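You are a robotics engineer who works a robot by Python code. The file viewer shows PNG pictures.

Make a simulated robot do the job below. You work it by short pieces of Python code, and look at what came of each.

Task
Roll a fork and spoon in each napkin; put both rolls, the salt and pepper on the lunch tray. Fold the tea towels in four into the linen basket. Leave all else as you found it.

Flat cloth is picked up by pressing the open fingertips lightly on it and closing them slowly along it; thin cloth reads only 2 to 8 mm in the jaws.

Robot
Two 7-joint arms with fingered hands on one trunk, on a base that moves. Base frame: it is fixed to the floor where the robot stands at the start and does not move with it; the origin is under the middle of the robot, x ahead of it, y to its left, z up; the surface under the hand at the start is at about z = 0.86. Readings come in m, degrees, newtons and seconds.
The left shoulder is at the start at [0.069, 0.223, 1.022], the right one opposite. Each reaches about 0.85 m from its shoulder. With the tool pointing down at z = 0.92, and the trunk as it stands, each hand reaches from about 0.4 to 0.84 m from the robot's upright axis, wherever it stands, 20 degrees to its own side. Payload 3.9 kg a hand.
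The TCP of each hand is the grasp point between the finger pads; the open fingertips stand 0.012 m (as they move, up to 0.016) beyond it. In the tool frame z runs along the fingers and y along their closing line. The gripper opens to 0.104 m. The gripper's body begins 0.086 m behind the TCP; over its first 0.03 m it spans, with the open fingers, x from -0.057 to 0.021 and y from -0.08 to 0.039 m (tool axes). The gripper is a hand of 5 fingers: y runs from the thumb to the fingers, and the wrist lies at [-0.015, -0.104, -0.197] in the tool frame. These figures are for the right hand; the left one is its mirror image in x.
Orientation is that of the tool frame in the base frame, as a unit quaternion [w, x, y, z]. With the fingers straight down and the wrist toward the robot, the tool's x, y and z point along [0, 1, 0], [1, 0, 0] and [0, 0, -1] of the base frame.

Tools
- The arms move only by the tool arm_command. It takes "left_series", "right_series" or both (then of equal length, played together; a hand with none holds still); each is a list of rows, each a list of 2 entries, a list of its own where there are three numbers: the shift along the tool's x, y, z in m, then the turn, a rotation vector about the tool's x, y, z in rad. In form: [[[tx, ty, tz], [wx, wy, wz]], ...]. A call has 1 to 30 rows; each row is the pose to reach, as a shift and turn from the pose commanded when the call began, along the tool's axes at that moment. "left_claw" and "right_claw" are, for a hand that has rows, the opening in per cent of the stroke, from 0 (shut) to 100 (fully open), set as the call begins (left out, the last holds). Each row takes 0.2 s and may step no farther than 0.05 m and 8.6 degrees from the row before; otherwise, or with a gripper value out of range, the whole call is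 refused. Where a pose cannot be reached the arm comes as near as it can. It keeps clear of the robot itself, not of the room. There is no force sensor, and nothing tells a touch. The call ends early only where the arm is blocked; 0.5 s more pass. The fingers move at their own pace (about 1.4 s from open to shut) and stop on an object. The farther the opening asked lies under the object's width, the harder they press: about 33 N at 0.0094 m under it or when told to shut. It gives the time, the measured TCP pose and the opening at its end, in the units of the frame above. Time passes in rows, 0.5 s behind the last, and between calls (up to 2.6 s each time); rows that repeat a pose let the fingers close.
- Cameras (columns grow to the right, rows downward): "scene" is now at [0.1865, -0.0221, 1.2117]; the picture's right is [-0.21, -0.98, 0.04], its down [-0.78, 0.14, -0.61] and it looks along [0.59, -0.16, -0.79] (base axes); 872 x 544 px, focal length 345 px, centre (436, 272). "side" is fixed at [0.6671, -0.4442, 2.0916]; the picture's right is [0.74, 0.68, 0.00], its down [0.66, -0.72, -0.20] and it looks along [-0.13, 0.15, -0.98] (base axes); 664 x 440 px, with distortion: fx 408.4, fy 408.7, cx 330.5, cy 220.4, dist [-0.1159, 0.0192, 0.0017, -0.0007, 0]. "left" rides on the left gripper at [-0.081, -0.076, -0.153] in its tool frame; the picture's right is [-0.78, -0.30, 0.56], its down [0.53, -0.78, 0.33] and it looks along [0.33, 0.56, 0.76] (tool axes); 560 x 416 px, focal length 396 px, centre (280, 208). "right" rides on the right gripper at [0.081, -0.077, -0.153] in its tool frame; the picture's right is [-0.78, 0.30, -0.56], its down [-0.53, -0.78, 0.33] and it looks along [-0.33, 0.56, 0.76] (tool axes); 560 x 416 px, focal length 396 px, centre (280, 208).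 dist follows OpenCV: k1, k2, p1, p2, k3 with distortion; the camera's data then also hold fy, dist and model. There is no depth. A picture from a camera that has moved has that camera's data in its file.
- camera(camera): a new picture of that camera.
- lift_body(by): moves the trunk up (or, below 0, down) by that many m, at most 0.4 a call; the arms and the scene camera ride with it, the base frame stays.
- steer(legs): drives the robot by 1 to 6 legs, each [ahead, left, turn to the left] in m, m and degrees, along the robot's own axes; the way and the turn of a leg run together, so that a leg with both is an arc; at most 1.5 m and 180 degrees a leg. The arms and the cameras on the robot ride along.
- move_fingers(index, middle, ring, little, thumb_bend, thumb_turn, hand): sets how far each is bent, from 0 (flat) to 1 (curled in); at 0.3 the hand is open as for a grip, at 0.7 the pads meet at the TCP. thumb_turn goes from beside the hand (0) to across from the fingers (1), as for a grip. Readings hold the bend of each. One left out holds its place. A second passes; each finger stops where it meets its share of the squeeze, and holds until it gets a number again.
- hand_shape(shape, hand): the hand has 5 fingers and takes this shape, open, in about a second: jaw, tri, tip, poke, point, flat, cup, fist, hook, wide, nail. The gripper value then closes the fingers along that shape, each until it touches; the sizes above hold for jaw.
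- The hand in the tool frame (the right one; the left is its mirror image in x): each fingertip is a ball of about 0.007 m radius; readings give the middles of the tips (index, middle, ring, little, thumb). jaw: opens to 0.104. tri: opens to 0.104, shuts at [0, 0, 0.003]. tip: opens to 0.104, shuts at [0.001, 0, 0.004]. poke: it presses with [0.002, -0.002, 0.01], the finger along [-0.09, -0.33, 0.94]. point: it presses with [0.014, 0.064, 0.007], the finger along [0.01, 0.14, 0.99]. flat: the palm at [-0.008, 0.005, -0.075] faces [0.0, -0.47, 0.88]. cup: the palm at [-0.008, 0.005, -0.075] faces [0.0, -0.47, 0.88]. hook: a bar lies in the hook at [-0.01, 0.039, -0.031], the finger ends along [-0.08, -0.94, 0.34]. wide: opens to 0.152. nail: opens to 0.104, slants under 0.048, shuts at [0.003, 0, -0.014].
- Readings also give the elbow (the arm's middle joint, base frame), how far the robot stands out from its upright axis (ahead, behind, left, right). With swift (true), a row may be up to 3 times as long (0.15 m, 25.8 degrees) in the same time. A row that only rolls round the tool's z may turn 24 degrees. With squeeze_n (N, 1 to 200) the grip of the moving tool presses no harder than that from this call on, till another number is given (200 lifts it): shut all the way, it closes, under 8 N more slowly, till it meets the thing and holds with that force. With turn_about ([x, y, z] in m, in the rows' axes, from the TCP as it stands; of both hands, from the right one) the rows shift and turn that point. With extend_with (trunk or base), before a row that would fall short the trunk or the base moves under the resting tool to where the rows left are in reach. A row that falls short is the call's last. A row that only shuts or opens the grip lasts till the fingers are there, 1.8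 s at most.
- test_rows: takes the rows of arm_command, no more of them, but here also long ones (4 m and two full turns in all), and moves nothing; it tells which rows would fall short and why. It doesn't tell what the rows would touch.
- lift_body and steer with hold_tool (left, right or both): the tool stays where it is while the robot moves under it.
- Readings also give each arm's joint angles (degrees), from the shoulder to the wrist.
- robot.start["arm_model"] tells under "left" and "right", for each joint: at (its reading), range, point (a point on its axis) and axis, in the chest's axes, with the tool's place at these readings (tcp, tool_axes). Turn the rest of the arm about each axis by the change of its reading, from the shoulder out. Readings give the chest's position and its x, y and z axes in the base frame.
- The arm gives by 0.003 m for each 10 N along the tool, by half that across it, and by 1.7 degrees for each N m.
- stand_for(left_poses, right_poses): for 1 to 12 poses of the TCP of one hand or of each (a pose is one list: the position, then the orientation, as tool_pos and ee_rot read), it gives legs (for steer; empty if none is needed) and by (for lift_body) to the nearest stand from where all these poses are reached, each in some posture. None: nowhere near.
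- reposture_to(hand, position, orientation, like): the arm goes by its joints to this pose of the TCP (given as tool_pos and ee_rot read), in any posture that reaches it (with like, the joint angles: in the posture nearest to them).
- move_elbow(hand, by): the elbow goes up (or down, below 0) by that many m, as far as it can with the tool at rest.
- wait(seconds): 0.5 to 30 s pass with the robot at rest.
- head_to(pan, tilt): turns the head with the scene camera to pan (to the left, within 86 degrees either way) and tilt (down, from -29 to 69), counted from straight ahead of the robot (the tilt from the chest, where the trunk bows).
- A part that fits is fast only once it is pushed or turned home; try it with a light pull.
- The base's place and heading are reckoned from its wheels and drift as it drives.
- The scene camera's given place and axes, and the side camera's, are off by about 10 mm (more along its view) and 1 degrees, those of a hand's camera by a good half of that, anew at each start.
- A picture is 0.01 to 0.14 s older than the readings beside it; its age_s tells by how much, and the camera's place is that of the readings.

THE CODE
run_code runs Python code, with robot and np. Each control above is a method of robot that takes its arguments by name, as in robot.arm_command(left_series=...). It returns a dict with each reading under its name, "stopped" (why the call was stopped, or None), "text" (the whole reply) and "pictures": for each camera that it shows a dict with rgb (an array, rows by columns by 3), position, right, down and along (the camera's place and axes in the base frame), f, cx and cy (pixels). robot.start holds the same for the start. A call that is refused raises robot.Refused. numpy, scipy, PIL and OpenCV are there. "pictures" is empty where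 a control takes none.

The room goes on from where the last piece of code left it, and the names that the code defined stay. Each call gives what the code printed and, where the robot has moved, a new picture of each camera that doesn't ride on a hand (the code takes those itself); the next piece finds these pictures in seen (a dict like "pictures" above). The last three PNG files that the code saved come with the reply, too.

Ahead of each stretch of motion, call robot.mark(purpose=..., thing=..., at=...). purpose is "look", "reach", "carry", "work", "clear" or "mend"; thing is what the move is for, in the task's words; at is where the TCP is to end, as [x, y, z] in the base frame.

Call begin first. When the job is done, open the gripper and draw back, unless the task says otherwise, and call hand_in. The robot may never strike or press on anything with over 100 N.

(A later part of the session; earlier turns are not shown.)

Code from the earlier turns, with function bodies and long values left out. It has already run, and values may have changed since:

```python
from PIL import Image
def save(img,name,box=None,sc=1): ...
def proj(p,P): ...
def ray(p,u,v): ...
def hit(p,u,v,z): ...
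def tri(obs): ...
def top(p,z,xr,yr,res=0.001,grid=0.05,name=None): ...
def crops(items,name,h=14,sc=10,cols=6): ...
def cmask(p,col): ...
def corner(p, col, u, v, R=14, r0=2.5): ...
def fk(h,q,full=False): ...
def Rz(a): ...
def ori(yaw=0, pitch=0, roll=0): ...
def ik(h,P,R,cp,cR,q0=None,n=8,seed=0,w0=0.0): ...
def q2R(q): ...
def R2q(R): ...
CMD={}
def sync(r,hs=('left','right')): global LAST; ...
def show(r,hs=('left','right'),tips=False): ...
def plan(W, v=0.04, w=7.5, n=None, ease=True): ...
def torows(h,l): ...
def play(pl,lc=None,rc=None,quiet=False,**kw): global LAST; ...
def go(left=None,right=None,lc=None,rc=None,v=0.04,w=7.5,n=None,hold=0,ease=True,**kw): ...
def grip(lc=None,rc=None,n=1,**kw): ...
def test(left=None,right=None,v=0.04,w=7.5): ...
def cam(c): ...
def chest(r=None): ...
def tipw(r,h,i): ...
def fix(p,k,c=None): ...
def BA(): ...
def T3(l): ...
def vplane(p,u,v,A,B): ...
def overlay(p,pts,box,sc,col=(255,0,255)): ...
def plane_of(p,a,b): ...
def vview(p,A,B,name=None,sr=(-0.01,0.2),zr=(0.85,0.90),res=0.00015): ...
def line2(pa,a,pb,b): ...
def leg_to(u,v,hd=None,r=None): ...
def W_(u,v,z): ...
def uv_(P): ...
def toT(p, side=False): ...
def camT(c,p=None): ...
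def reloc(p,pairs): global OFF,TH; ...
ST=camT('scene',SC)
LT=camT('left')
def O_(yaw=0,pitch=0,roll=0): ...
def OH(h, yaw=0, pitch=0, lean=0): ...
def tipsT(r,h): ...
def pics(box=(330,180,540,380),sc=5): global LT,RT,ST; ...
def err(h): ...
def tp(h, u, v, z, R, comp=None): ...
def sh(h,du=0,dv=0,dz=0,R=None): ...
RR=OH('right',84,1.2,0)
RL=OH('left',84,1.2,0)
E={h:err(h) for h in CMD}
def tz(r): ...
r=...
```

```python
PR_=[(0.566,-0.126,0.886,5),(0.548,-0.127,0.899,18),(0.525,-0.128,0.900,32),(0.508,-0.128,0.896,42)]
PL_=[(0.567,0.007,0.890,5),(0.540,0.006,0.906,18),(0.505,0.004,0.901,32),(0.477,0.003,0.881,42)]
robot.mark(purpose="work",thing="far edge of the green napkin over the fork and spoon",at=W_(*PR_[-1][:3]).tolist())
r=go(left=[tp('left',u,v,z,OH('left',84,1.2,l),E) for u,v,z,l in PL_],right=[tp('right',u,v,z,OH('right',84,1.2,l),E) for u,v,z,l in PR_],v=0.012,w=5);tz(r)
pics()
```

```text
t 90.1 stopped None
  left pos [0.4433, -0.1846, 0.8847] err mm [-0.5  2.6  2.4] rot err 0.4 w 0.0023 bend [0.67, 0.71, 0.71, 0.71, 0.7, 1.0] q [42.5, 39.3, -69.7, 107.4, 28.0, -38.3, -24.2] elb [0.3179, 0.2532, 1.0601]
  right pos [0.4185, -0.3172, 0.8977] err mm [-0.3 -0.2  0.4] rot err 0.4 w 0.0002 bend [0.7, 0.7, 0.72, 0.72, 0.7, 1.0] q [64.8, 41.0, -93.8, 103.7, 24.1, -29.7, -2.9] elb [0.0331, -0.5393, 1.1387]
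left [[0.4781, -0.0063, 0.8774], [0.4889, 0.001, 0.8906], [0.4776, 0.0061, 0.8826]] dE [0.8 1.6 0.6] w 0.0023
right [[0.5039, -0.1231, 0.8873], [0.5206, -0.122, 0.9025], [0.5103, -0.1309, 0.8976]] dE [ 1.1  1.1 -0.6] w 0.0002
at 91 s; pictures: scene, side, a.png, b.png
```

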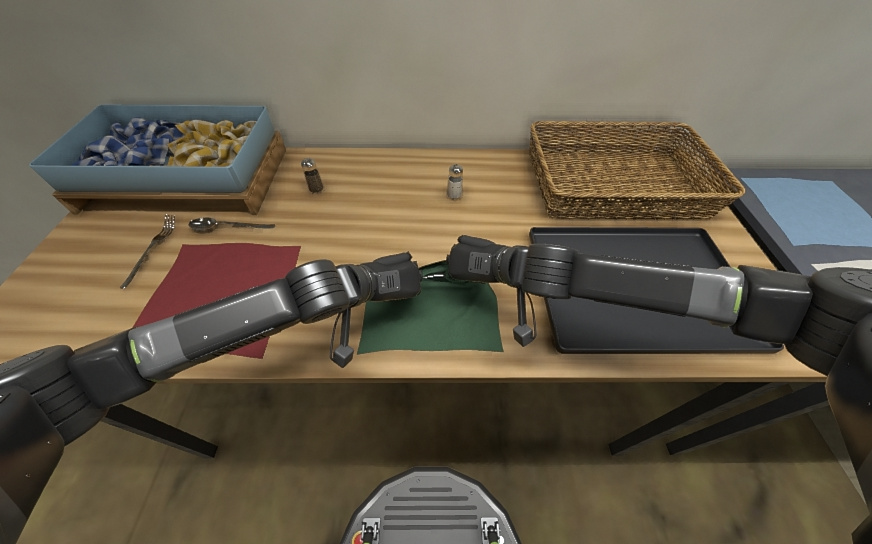

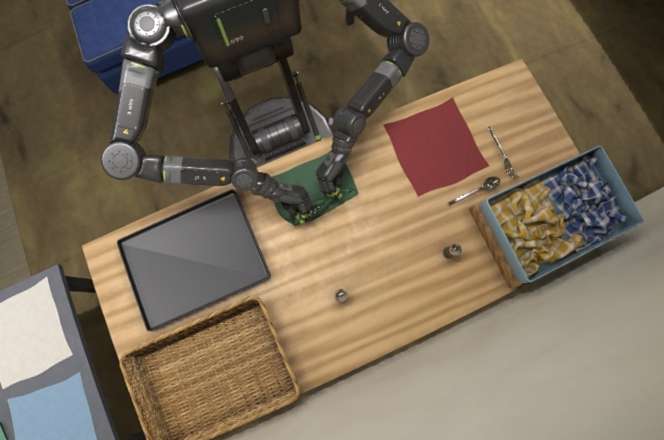

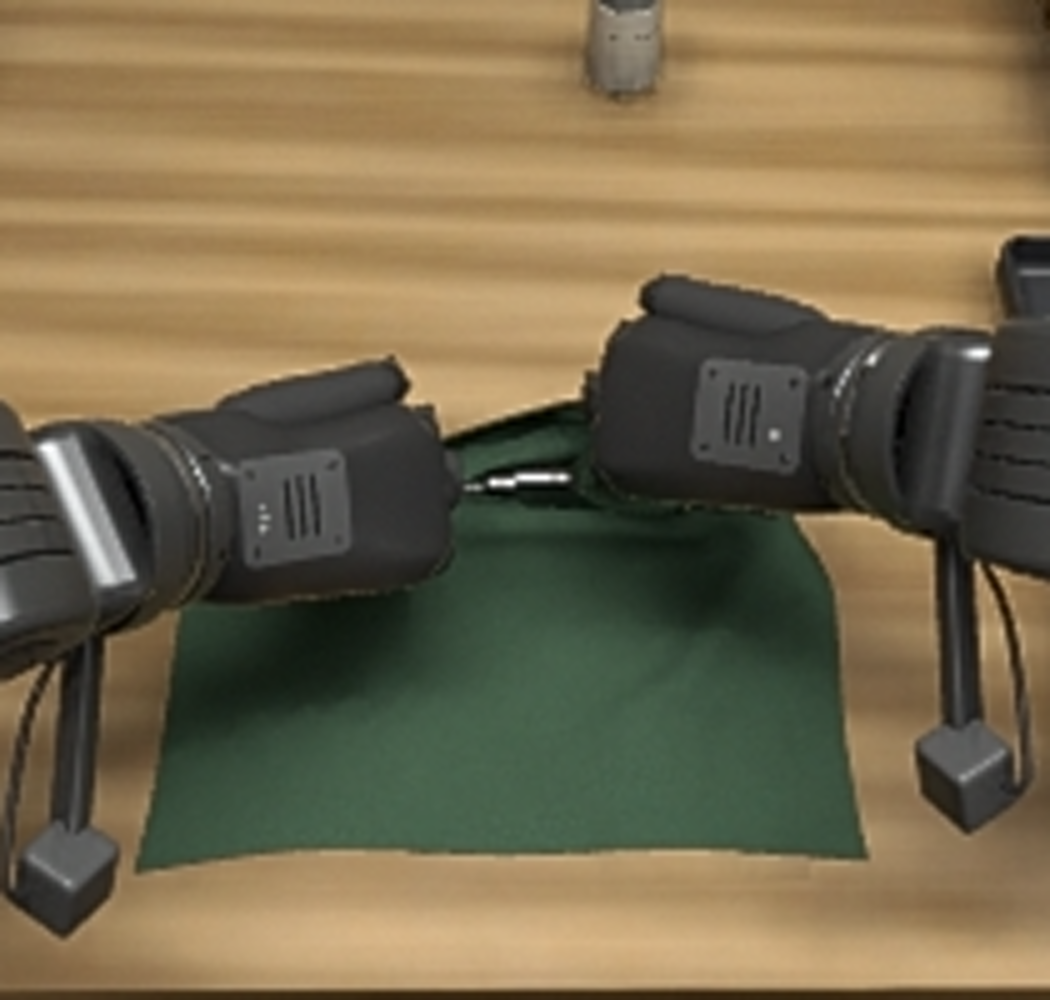

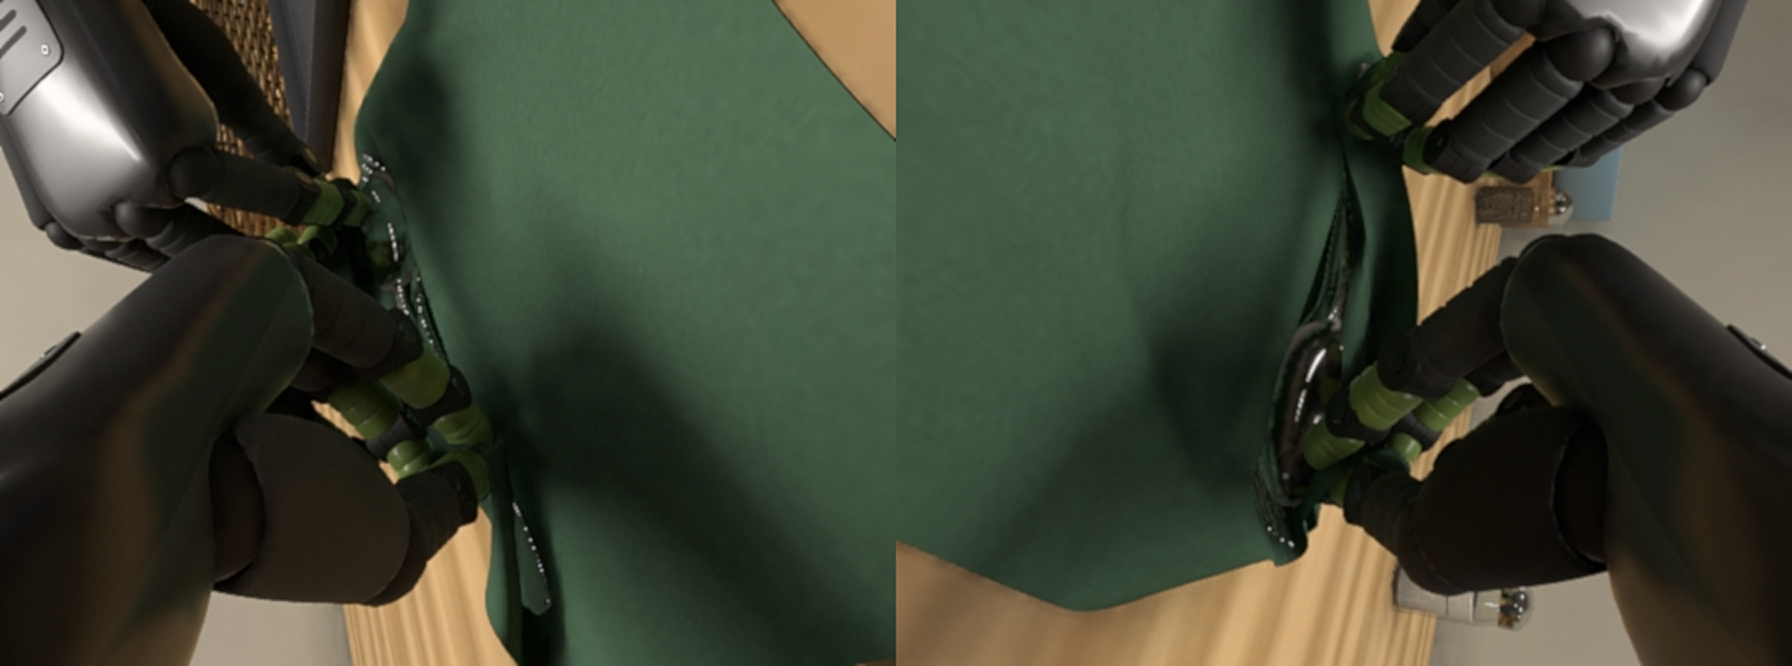

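```python
def br(im,g=0.6): return (np.clip((im/255.)**g,0,1)*255).astype(np.uint8)
SDT=camT('side');SDT['rgb']=br(SDT['rgb'])
top(SDT,0.875,(0.38,0.62),(-0.24,0.12),res=0.0003,grid=0.02,name='a.png')
save(br(RT['rgb'],.5),'b.png',box=(180,0,400,400),sc=3.2);save(br(LT['rgb'],.5),'c.png',box=(150,40,400,416),sc=3.2)
```

```text
at 91 s; pictures: a.png, b.png, c.png
```

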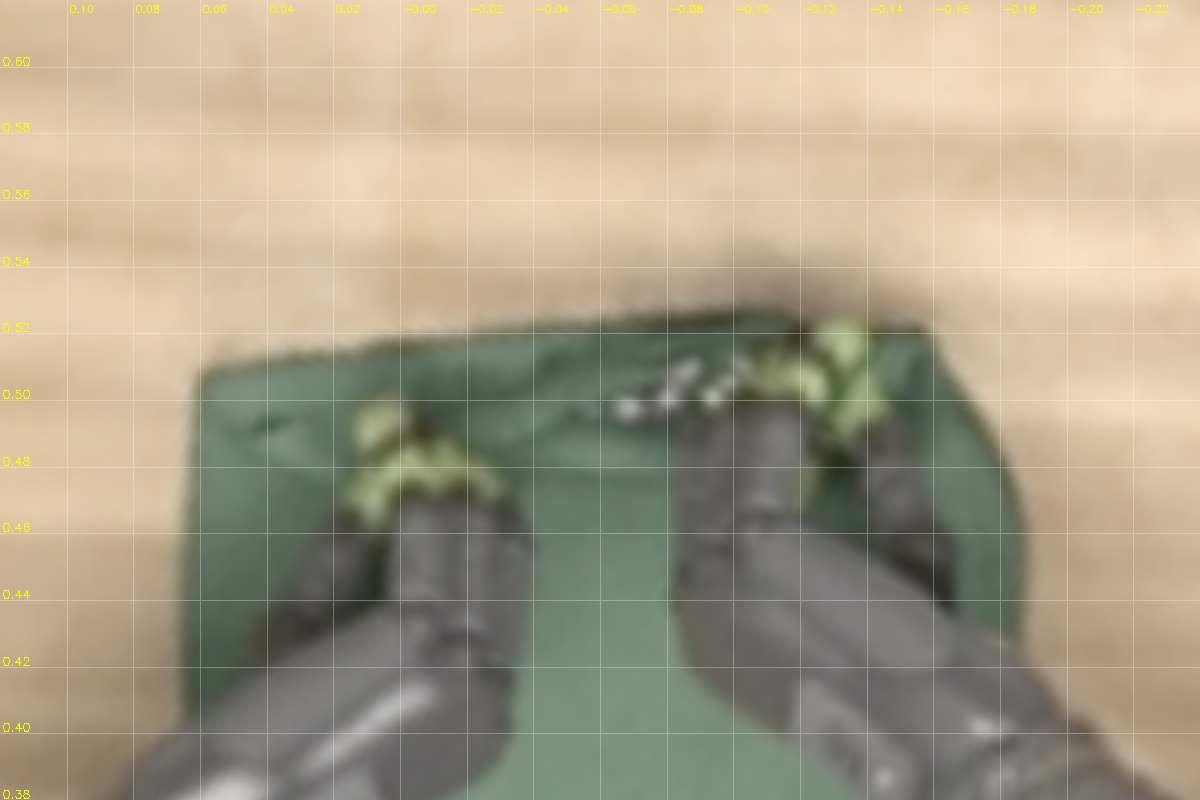

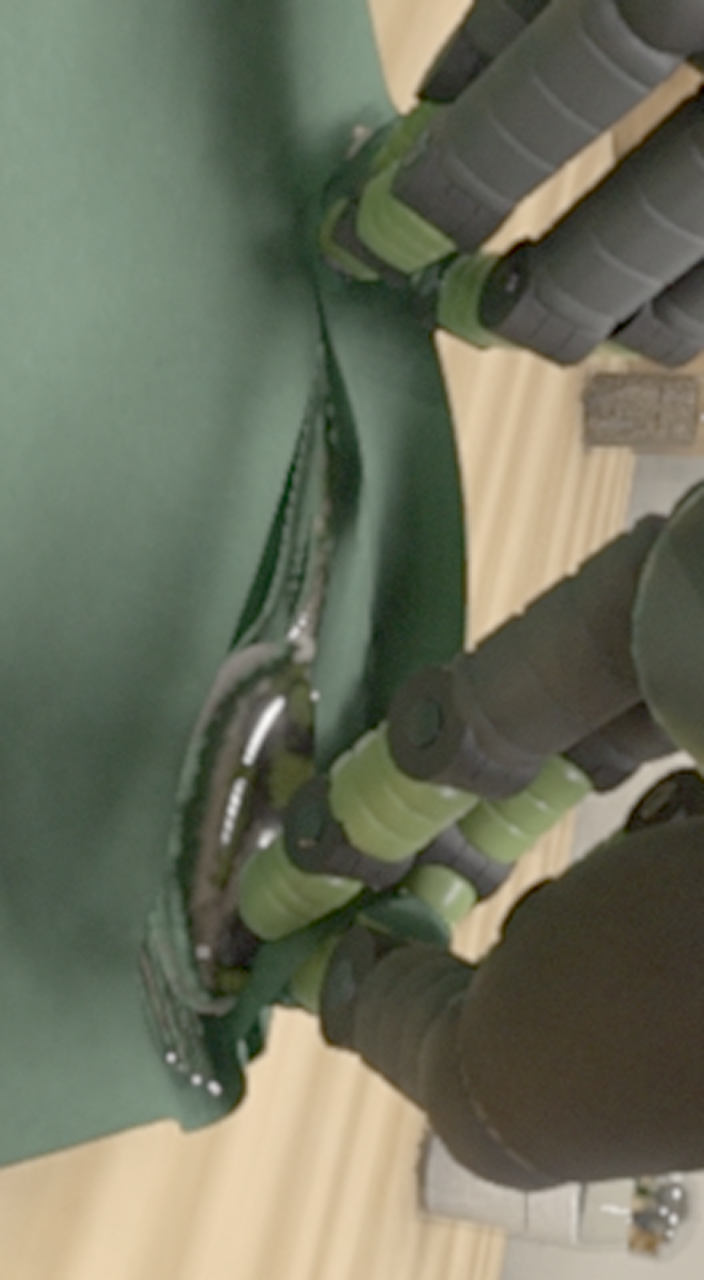

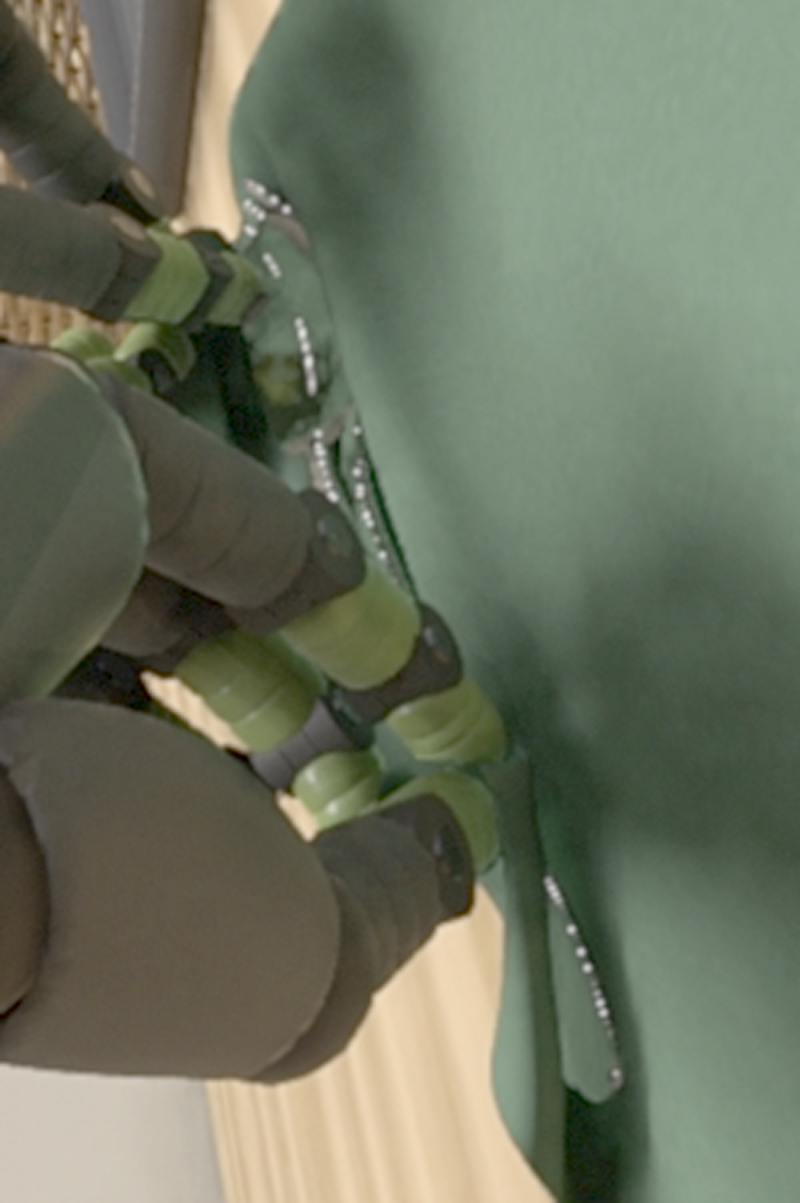

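```python
def T2(*l):
    X,e=tri(l);print(X.round(4),[a.tolist() for a in e]);return X
print('neck');T2((RT,273,198),(LT,249.5,176),(ST,444,275.5))
print('bowl tip');T2((RT,249,315),(LT,240,110))
print('fork near tine');T2((RT,233,330),(LT,240,105))
print('fork far tine');T2((RT,247,340),(LT,229,97))
print('handle end',hit(LT,338,383,0.867))
print('bowl near rim',hit(RT,235.6,250,0.872),hit(RT,235.6,250,0.88),'fork',hit(RT,224,297,0.865))
print('near edge',hit(ST,357,353.5,0.863),hit(ST,430,350.5,0.863),hit(ST,503.5,351.5,0.863))
```

```text
neck
[ 0.4989 -0.0839  0.8807] [[1.4, 2.6], [0.3, -0.4], [-0.6, 0.5]]
bowl tip
[ 0.503  -0.1443  0.8781] [[-9.7, -2.7], [-6.4, 1.9]]
fork near tine
[ 0.505  -0.1523  0.8739] [[-5.4, -1.4], [-3.4, 1.1]]
fork far tine
[ 0.5011 -0.156   0.8827] [[-7.3, -2.0], [-4.6, 1.3]]
handle end [0.49626147 0.0430527  0.867     ]
bowl near rim [ 0.49105837 -0.11838798  0.872     ] [ 0.4751656  -0.12526559  0.88      ] fork [ 0.50915622 -0.13669016  0.865     ]
near edge [0.34077215 0.07065538 0.863     ] [ 0.34644842 -0.05759087  0.863     ] [ 0.34453911 -0.18808648  0.863     ]
at 91 s; pictures: none, as the robot has not moved
```

```python
PR_=[(0.498,-0.129,0.907,44),(0.478,-0.130,0.910,46),(0.458,-0.130,0.899,48),(0.445,-0.130,0.884,48)]
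PL_=[(0.471,0.003,0.892,44),(0.460,0.004,0.896,46),(0.451,0.005,0.889,48),(0.447,0.005,0.881,48)]
robot.mark(purpose="work",thing="green napkin, first turn round the fork and spoon",at=W_(*PR_[-1][:3]).tolist())
r=go(left=[tp('left',u,v,z,OH('left',84,1.2,l),E) for u,v,z,l in PL_],right=[tp('right',u,v,z,OH('right',84,1.2,l),E) for u,v,z,l in PR_],v=0.009,w=5);tz(r)
def pics2(ur=(0.32,0.62),vr=(-0.24,0.12),z=0.875):
    global ST,LT,RT,SDT
    ST=camT('scene');LT=camT('left');RT=camT('right');SDT=camT('side')
    a=top(SDT,z,ur,vr,res=0.00042,grid=0.02);b=top(ST,z,ur,vr,res=0.00042,grid=0.02)
    Image.fromarray(br(np.hstack([a,b]),.7)).save('a.png');save(br(np.hstack([LT['rgb'],RT['rgb']]),.6),'b.png',sc=1.6)
pics2()
```

```text
t 93.0 stopped None
  left pos [0.4145, -0.1723, 0.8868] err mm [-1.8  0.9  2.6] rot err 0.2 w 0.0023 bend [0.67, 0.71, 0.71, 0.71, 0.7, 1.0] q [33.7, 40.7, -66.5, 114.8, 12.4, -39.9, -19.7] elb [0.287, 0.2709, 1.0393]
  right pos [0.36, -0.2963, 0.8897] err mm [-0.9 -1.8  1.3] rot err 0.2 w 0.0002 bend [0.7, 0.7, 0.72, 0.72, 0.7, 1.0] q [51.1, 45.5, -87.9, 116.0, 2.5, -37.8, 3.1] elb [-0.0147, -0.5421, 1.0969]
left [[0.4477, -0.0062, 0.8793], [0.4569, 0.0009, 0.8936], [0.4465, 0.0061, 0.8846]] dE [-0.5 -0.   0.8] w 0.0023
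right [[0.443, -0.1271, 0.8788], [0.458, -0.1257, 0.8957], [0.4483, -0.1347, 0.8899]] dE [ 0.6 -0.5  0.3] w 0.0002
at 94 s; pictures: scene, side, a.png, b.png
```

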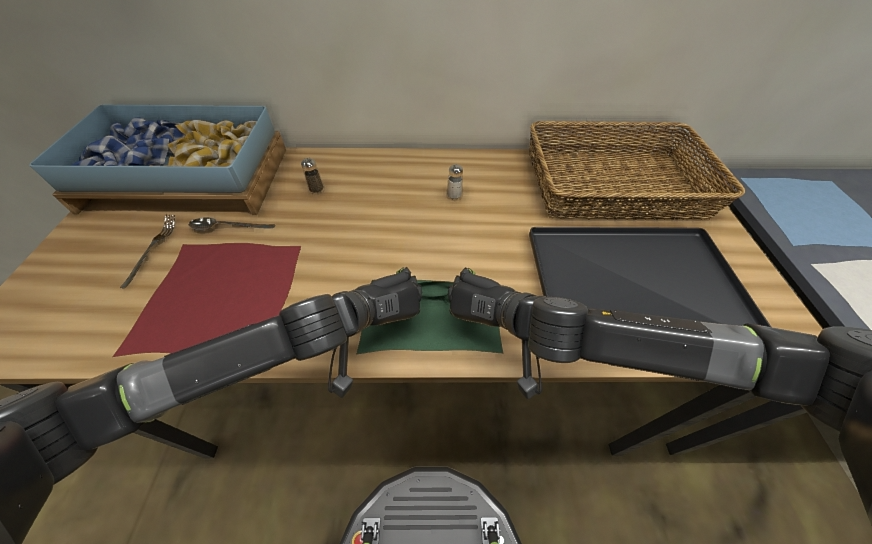

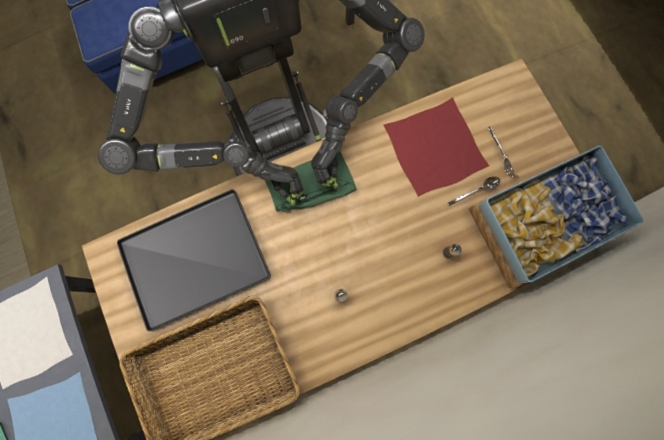

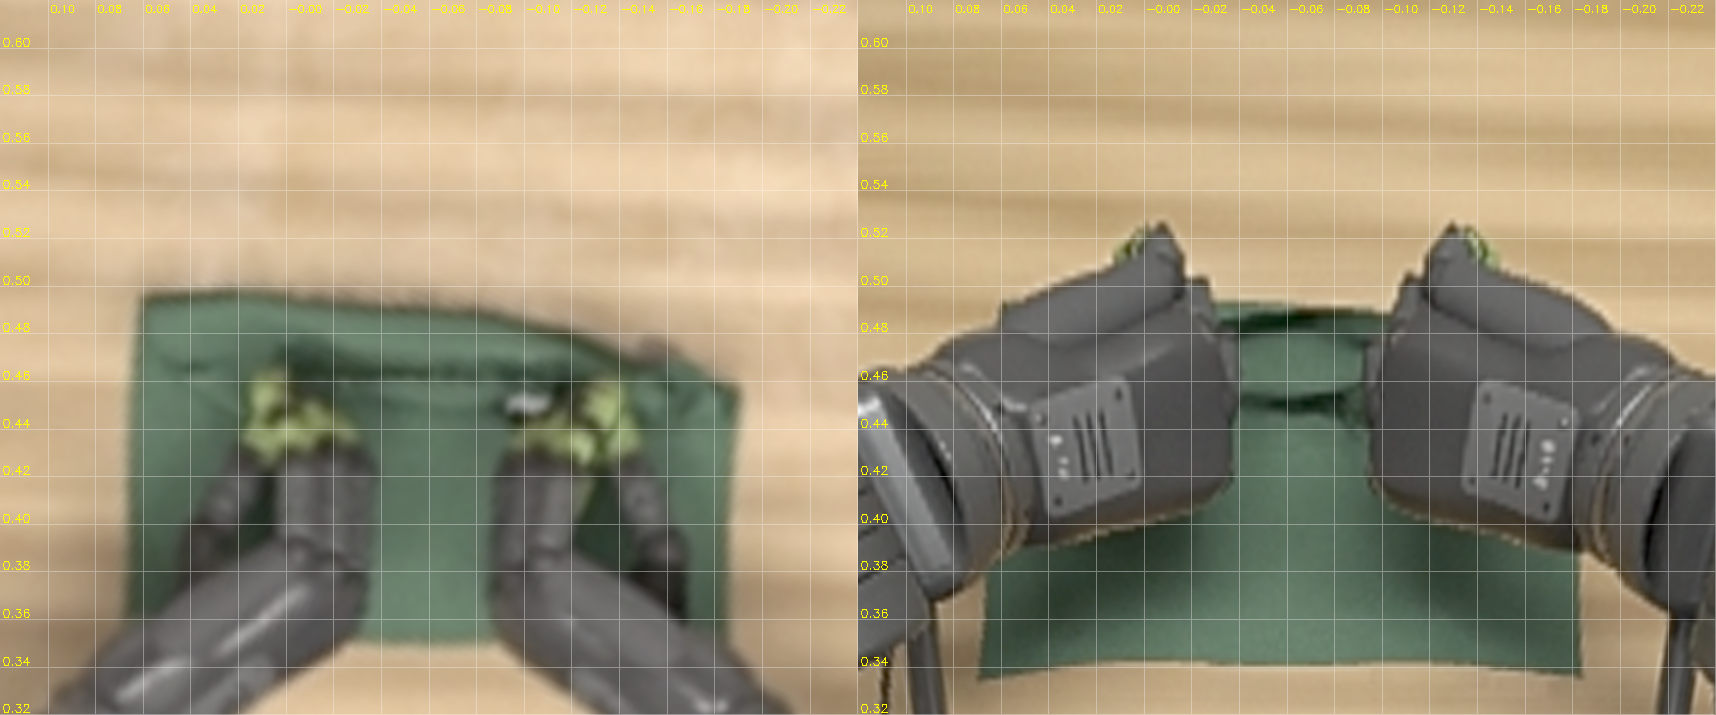

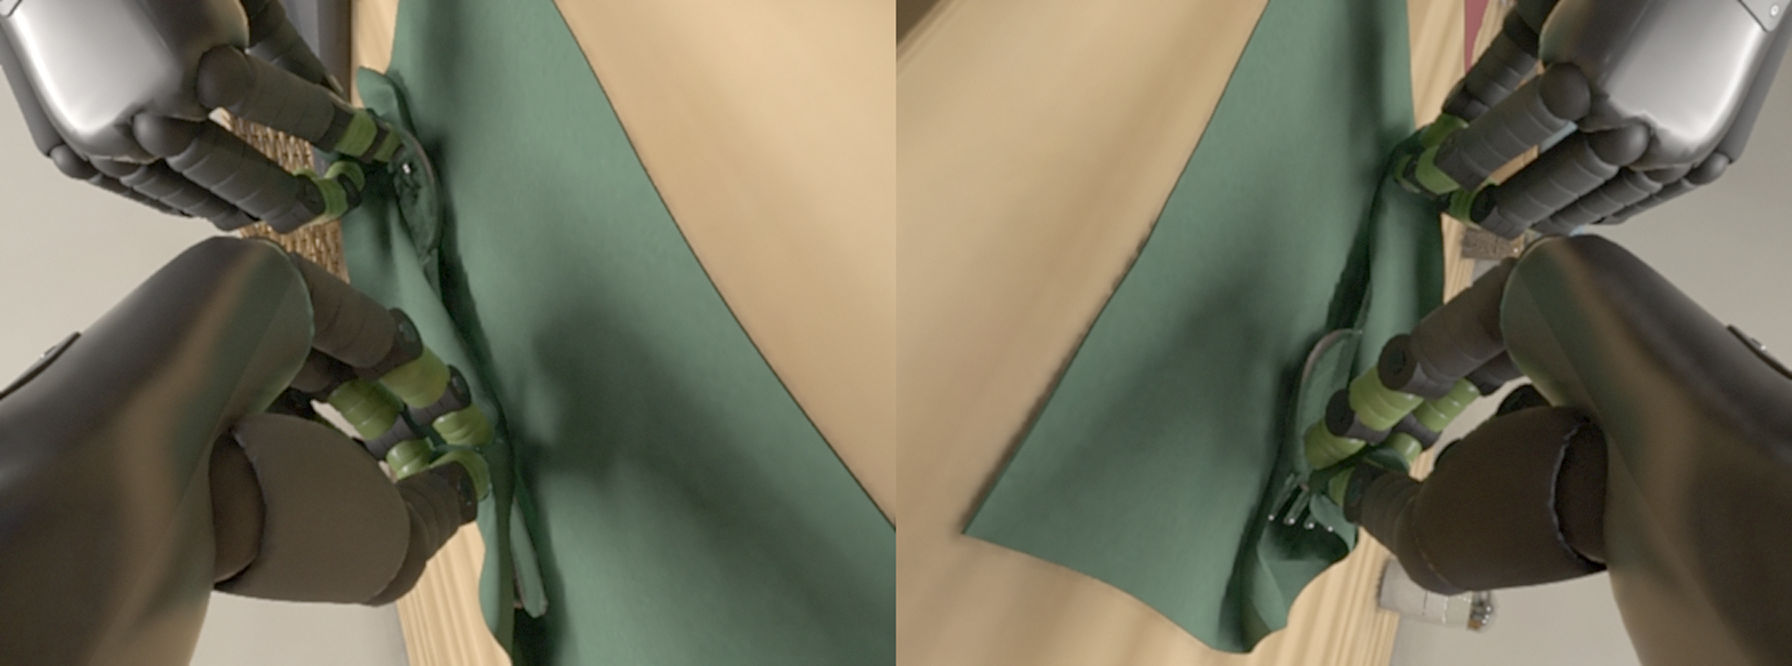

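```python
save(br(RT['rgb'],.55),'b.png',box=(160,150,380,416),sc=4.5);save(br(LT['rgb'],.55),'c.png',box=(190,20,380,416),sc=3.4)
```

```text
at 94 s; pictures: b.png, c.png
```

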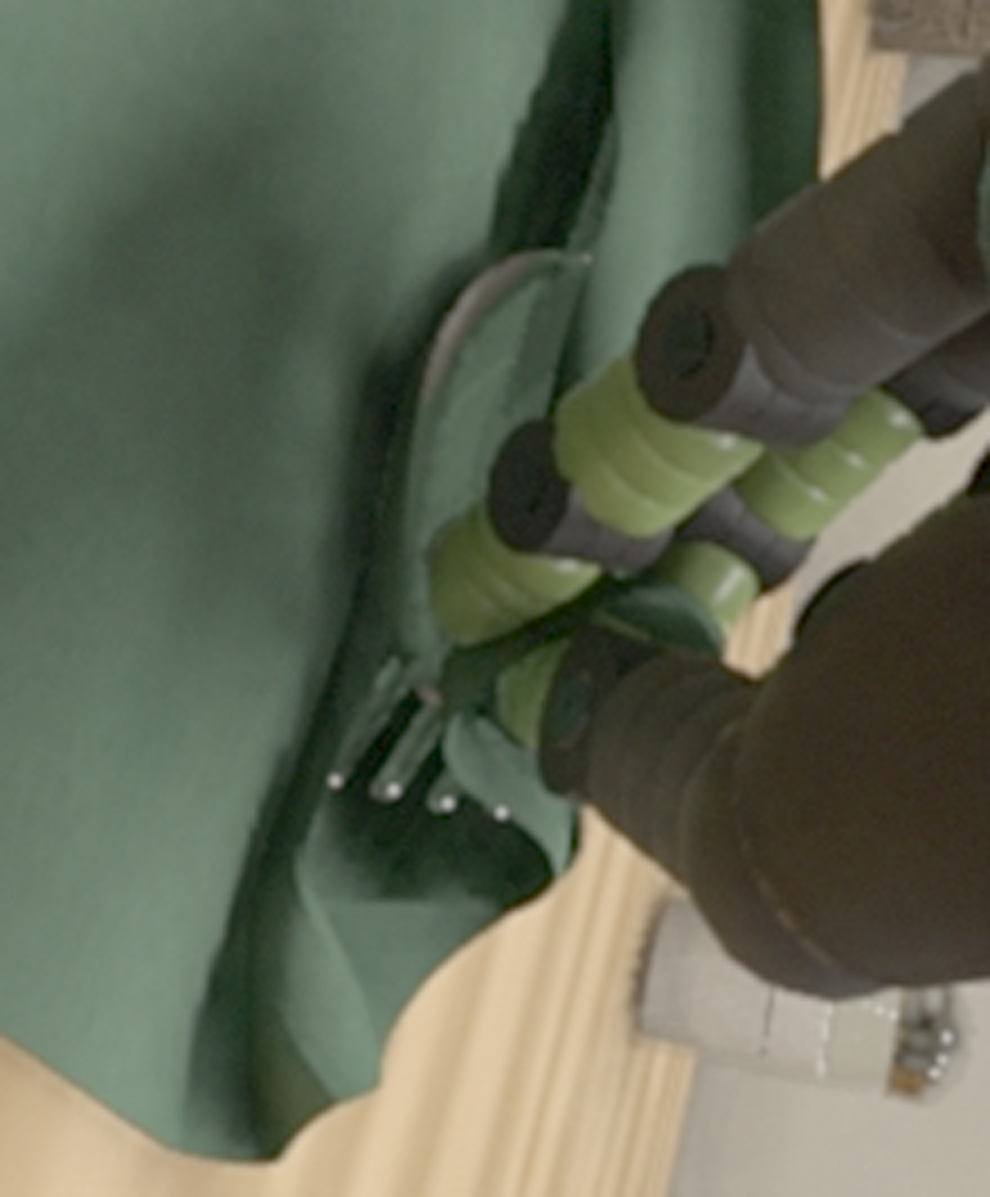

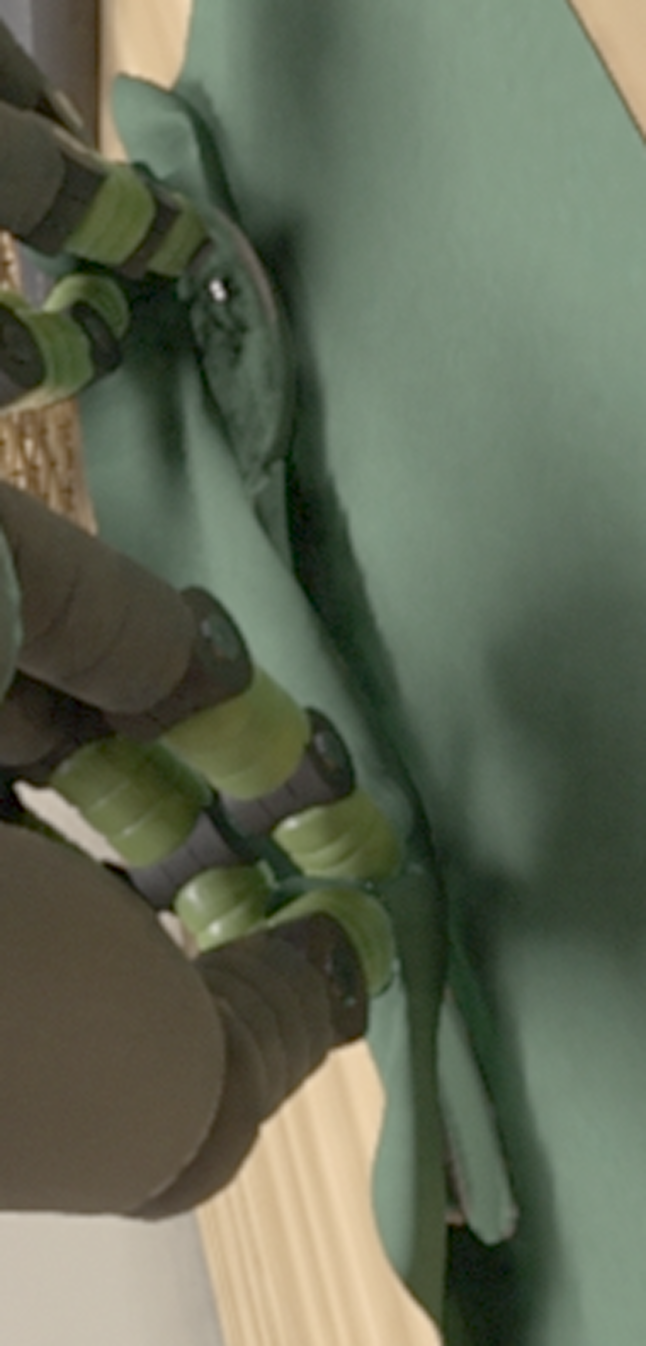

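```python
PR_=[(0.462,-0.130,0.899,44),(0.485,-0.131,0.907,36),(0.508,-0.132,0.903,26),(0.520,-0.132,0.893,18)]
PL_=[(0.452,0.005,0.886,44),(0.461,0.005,0.889,36),(0.471,0.004,0.886,26),(0.478,0.002,0.879,18)]
robot.mark(purpose="mend",thing="flap of the green napkin",at=W_(*PR_[-1][:3]).tolist())
r=go(left=[tp('left',u,v,z,OH('left',84,1.2,l),E) for u,v,z,l in PL_],right=[tp('right',u,v,z,OH('right',84,1.2,l),E) for u,v,z,l in PR_],v=0.010,w=5);tz(r)
pics2()
```

```text
t 96.1 stopped None
  left pos [0.4451, -0.1859, 0.8837] err mm [-0.7  3.   2.9] rot err 0.3 w 0.0023 bend [0.67, 0.71, 0.71, 0.71, 0.71, 1.0] q [54.7, 36.3, -72.6, 95.1, 68.4, -46.4, -37.7] elb [0.3497, 0.2221, 1.0982]
  right pos [0.4305, -0.3286, 0.8964] err mm [-0.7 -1.5  0.2] rot err 0.2 w 0.0002 bend [0.7, 0.7, 0.72, 0.72, 0.7, 1.0] q [83.4, 34.1, -109.9, 86.6, 97.2, -25.0, -44.2] elb [0.092, -0.5269, 1.214]
left [[0.4775, -0.007, 0.878], [0.4925, 0.001, 0.8847], [0.479, 0.0055, 0.8824]] dE [0.6 2.1 1.1] w 0.0023
right [[0.5154, -0.1303, 0.8899], [0.537, -0.1276, 0.8962], [0.5257, -0.1366, 0.8955]] dE [ 0.7 -0.2 -0.8] w 0.0002
at 97 s; pictures: scene, side, a.png, b.png
```

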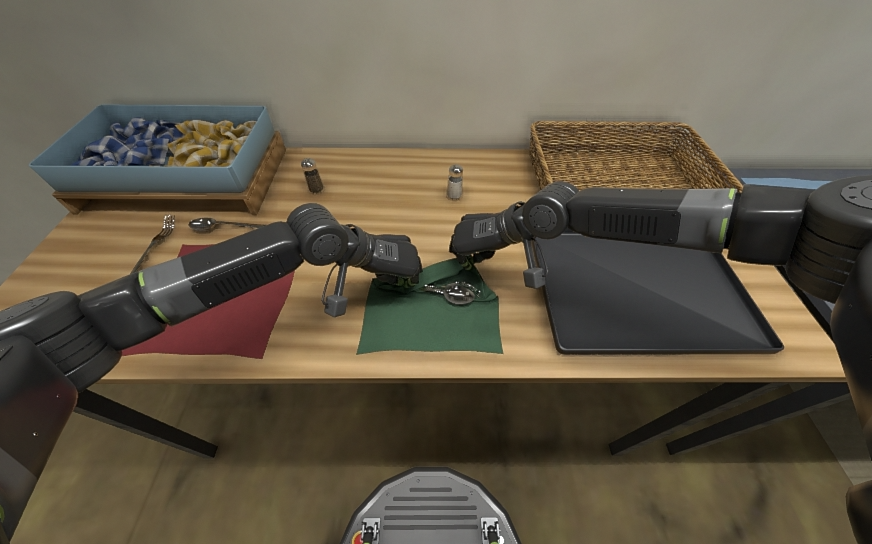

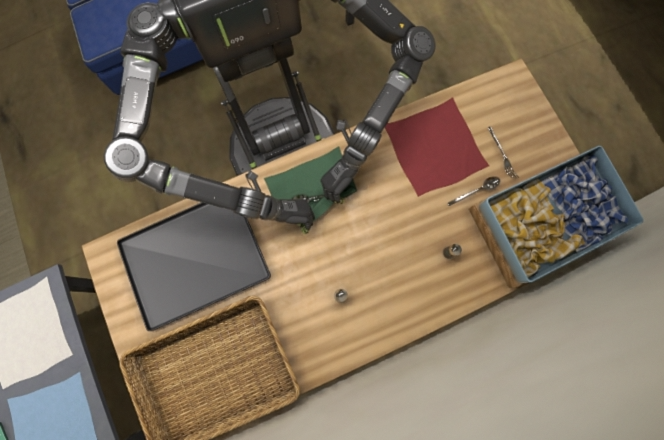

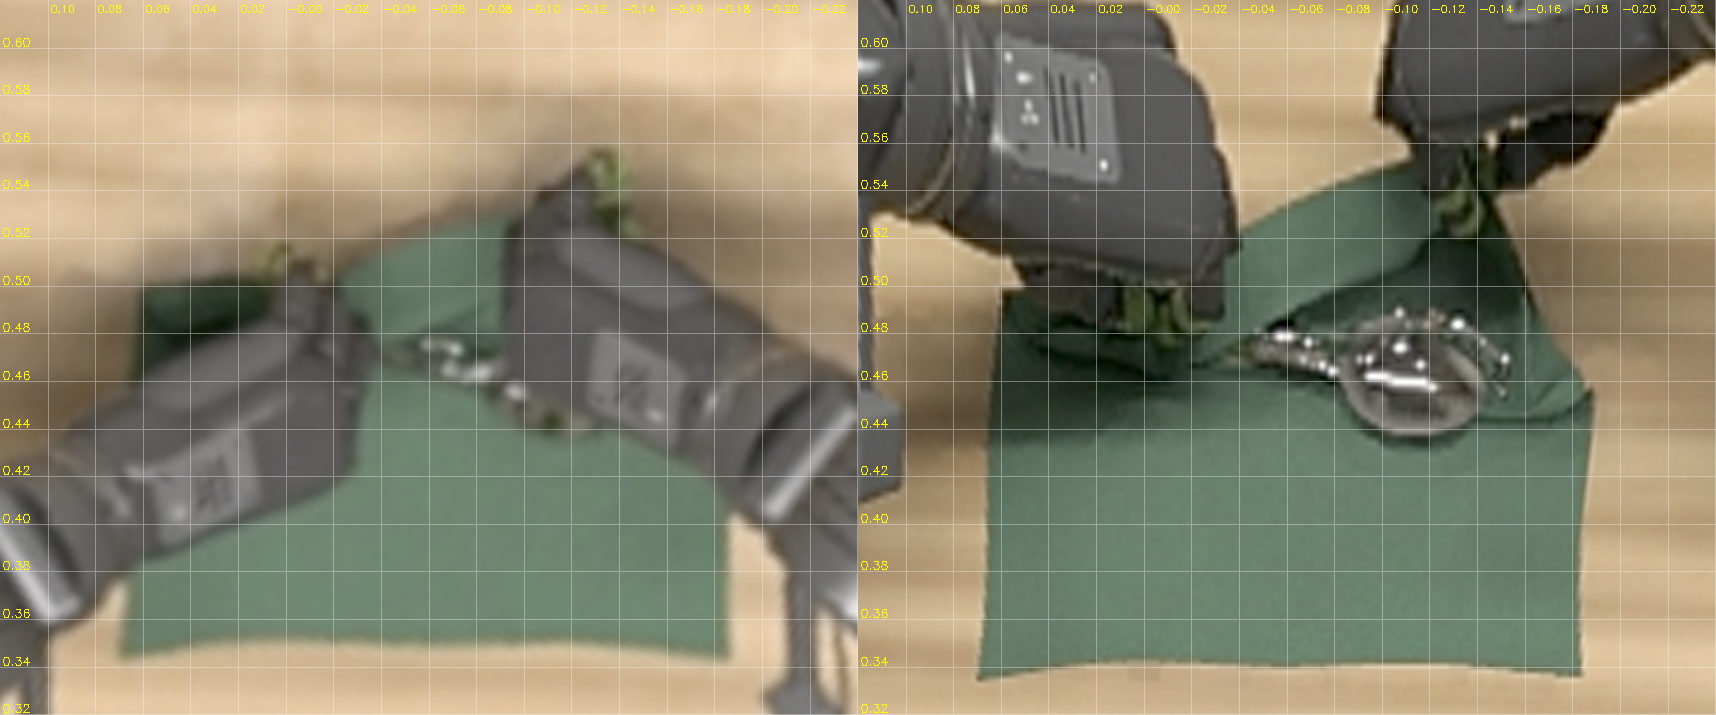

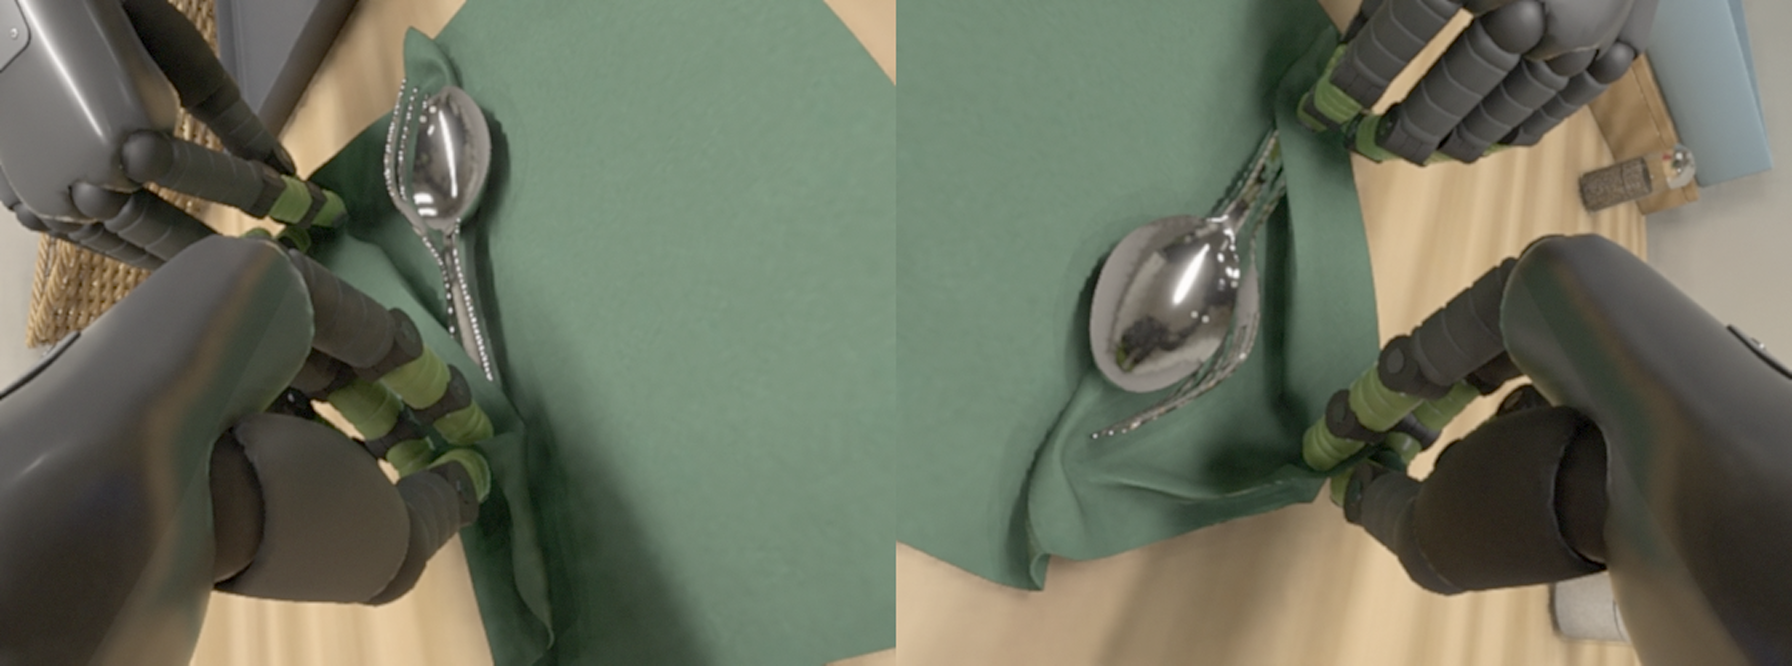

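```python
PR_=[(0.505,-0.133,0.911,18),(0.480,-0.134,0.916,20),(0.455,-0.135,0.907,24),(0.436,-0.135,0.890,28)]
PL_=[(0.474,0.002,0.886,18),(0.468,0.001,0.889,20),(0.461,0.000,0.885,24),(0.456,0.000,0.878,28)]
robot.mark(purpose="work",thing="flap of the green napkin over the fork and spoon",at=W_(*PR_[-1][:3]).tolist())
r=go(left=[tp('left',u,v,z,OH('left',84,1.2,l),E) for u,v,z,l in PL_],right=[tp('right',u,v,z,OH('right',84,1.2,l),E) for u,v,z,l in PR_],v=0.012,w=5);tz(r)
pics2()
```

```text
t 99.2 stopped None
  left pos [0.4234, -0.1818, 0.8831] err mm [-0.7  0.1  2.7] rot err 0.3 w 0.0023 bend [0.67, 0.71, 0.71, 0.71, 0.71, 1.0] q [50.2, 39.6, -73.9, 105.7, 48.3, -42.4, -26.5] elb [0.3403, 0.2449, 1.087]
  right pos [0.35, -0.2993, 0.8946] err mm [-2.2 -2.8  1.3] rot err 0.4 w 0.0002 bend [0.7, 0.7, 0.72, 0.72, 0.7, 1.0] q [75.1, 45.0, -106.1, 112.1, 38.1, -29.0, 1.4] elb [0.0323, -0.5556, 1.1797]
left [[0.457, -0.0117, 0.8766], [0.4712, -0.0029, 0.8863], [0.4577, 0.0008, 0.8815]] dE [ 0.6 -0.9  0.9] w 0.0023
right [[0.4311, -0.1351, 0.8866], [0.4514, -0.1325, 0.8966], [0.4402, -0.1414, 0.894]] dE [-0.8 -1.5  0.3] w 0.0002
at 100 s; pictures: scene, side, a.png, b.png
```

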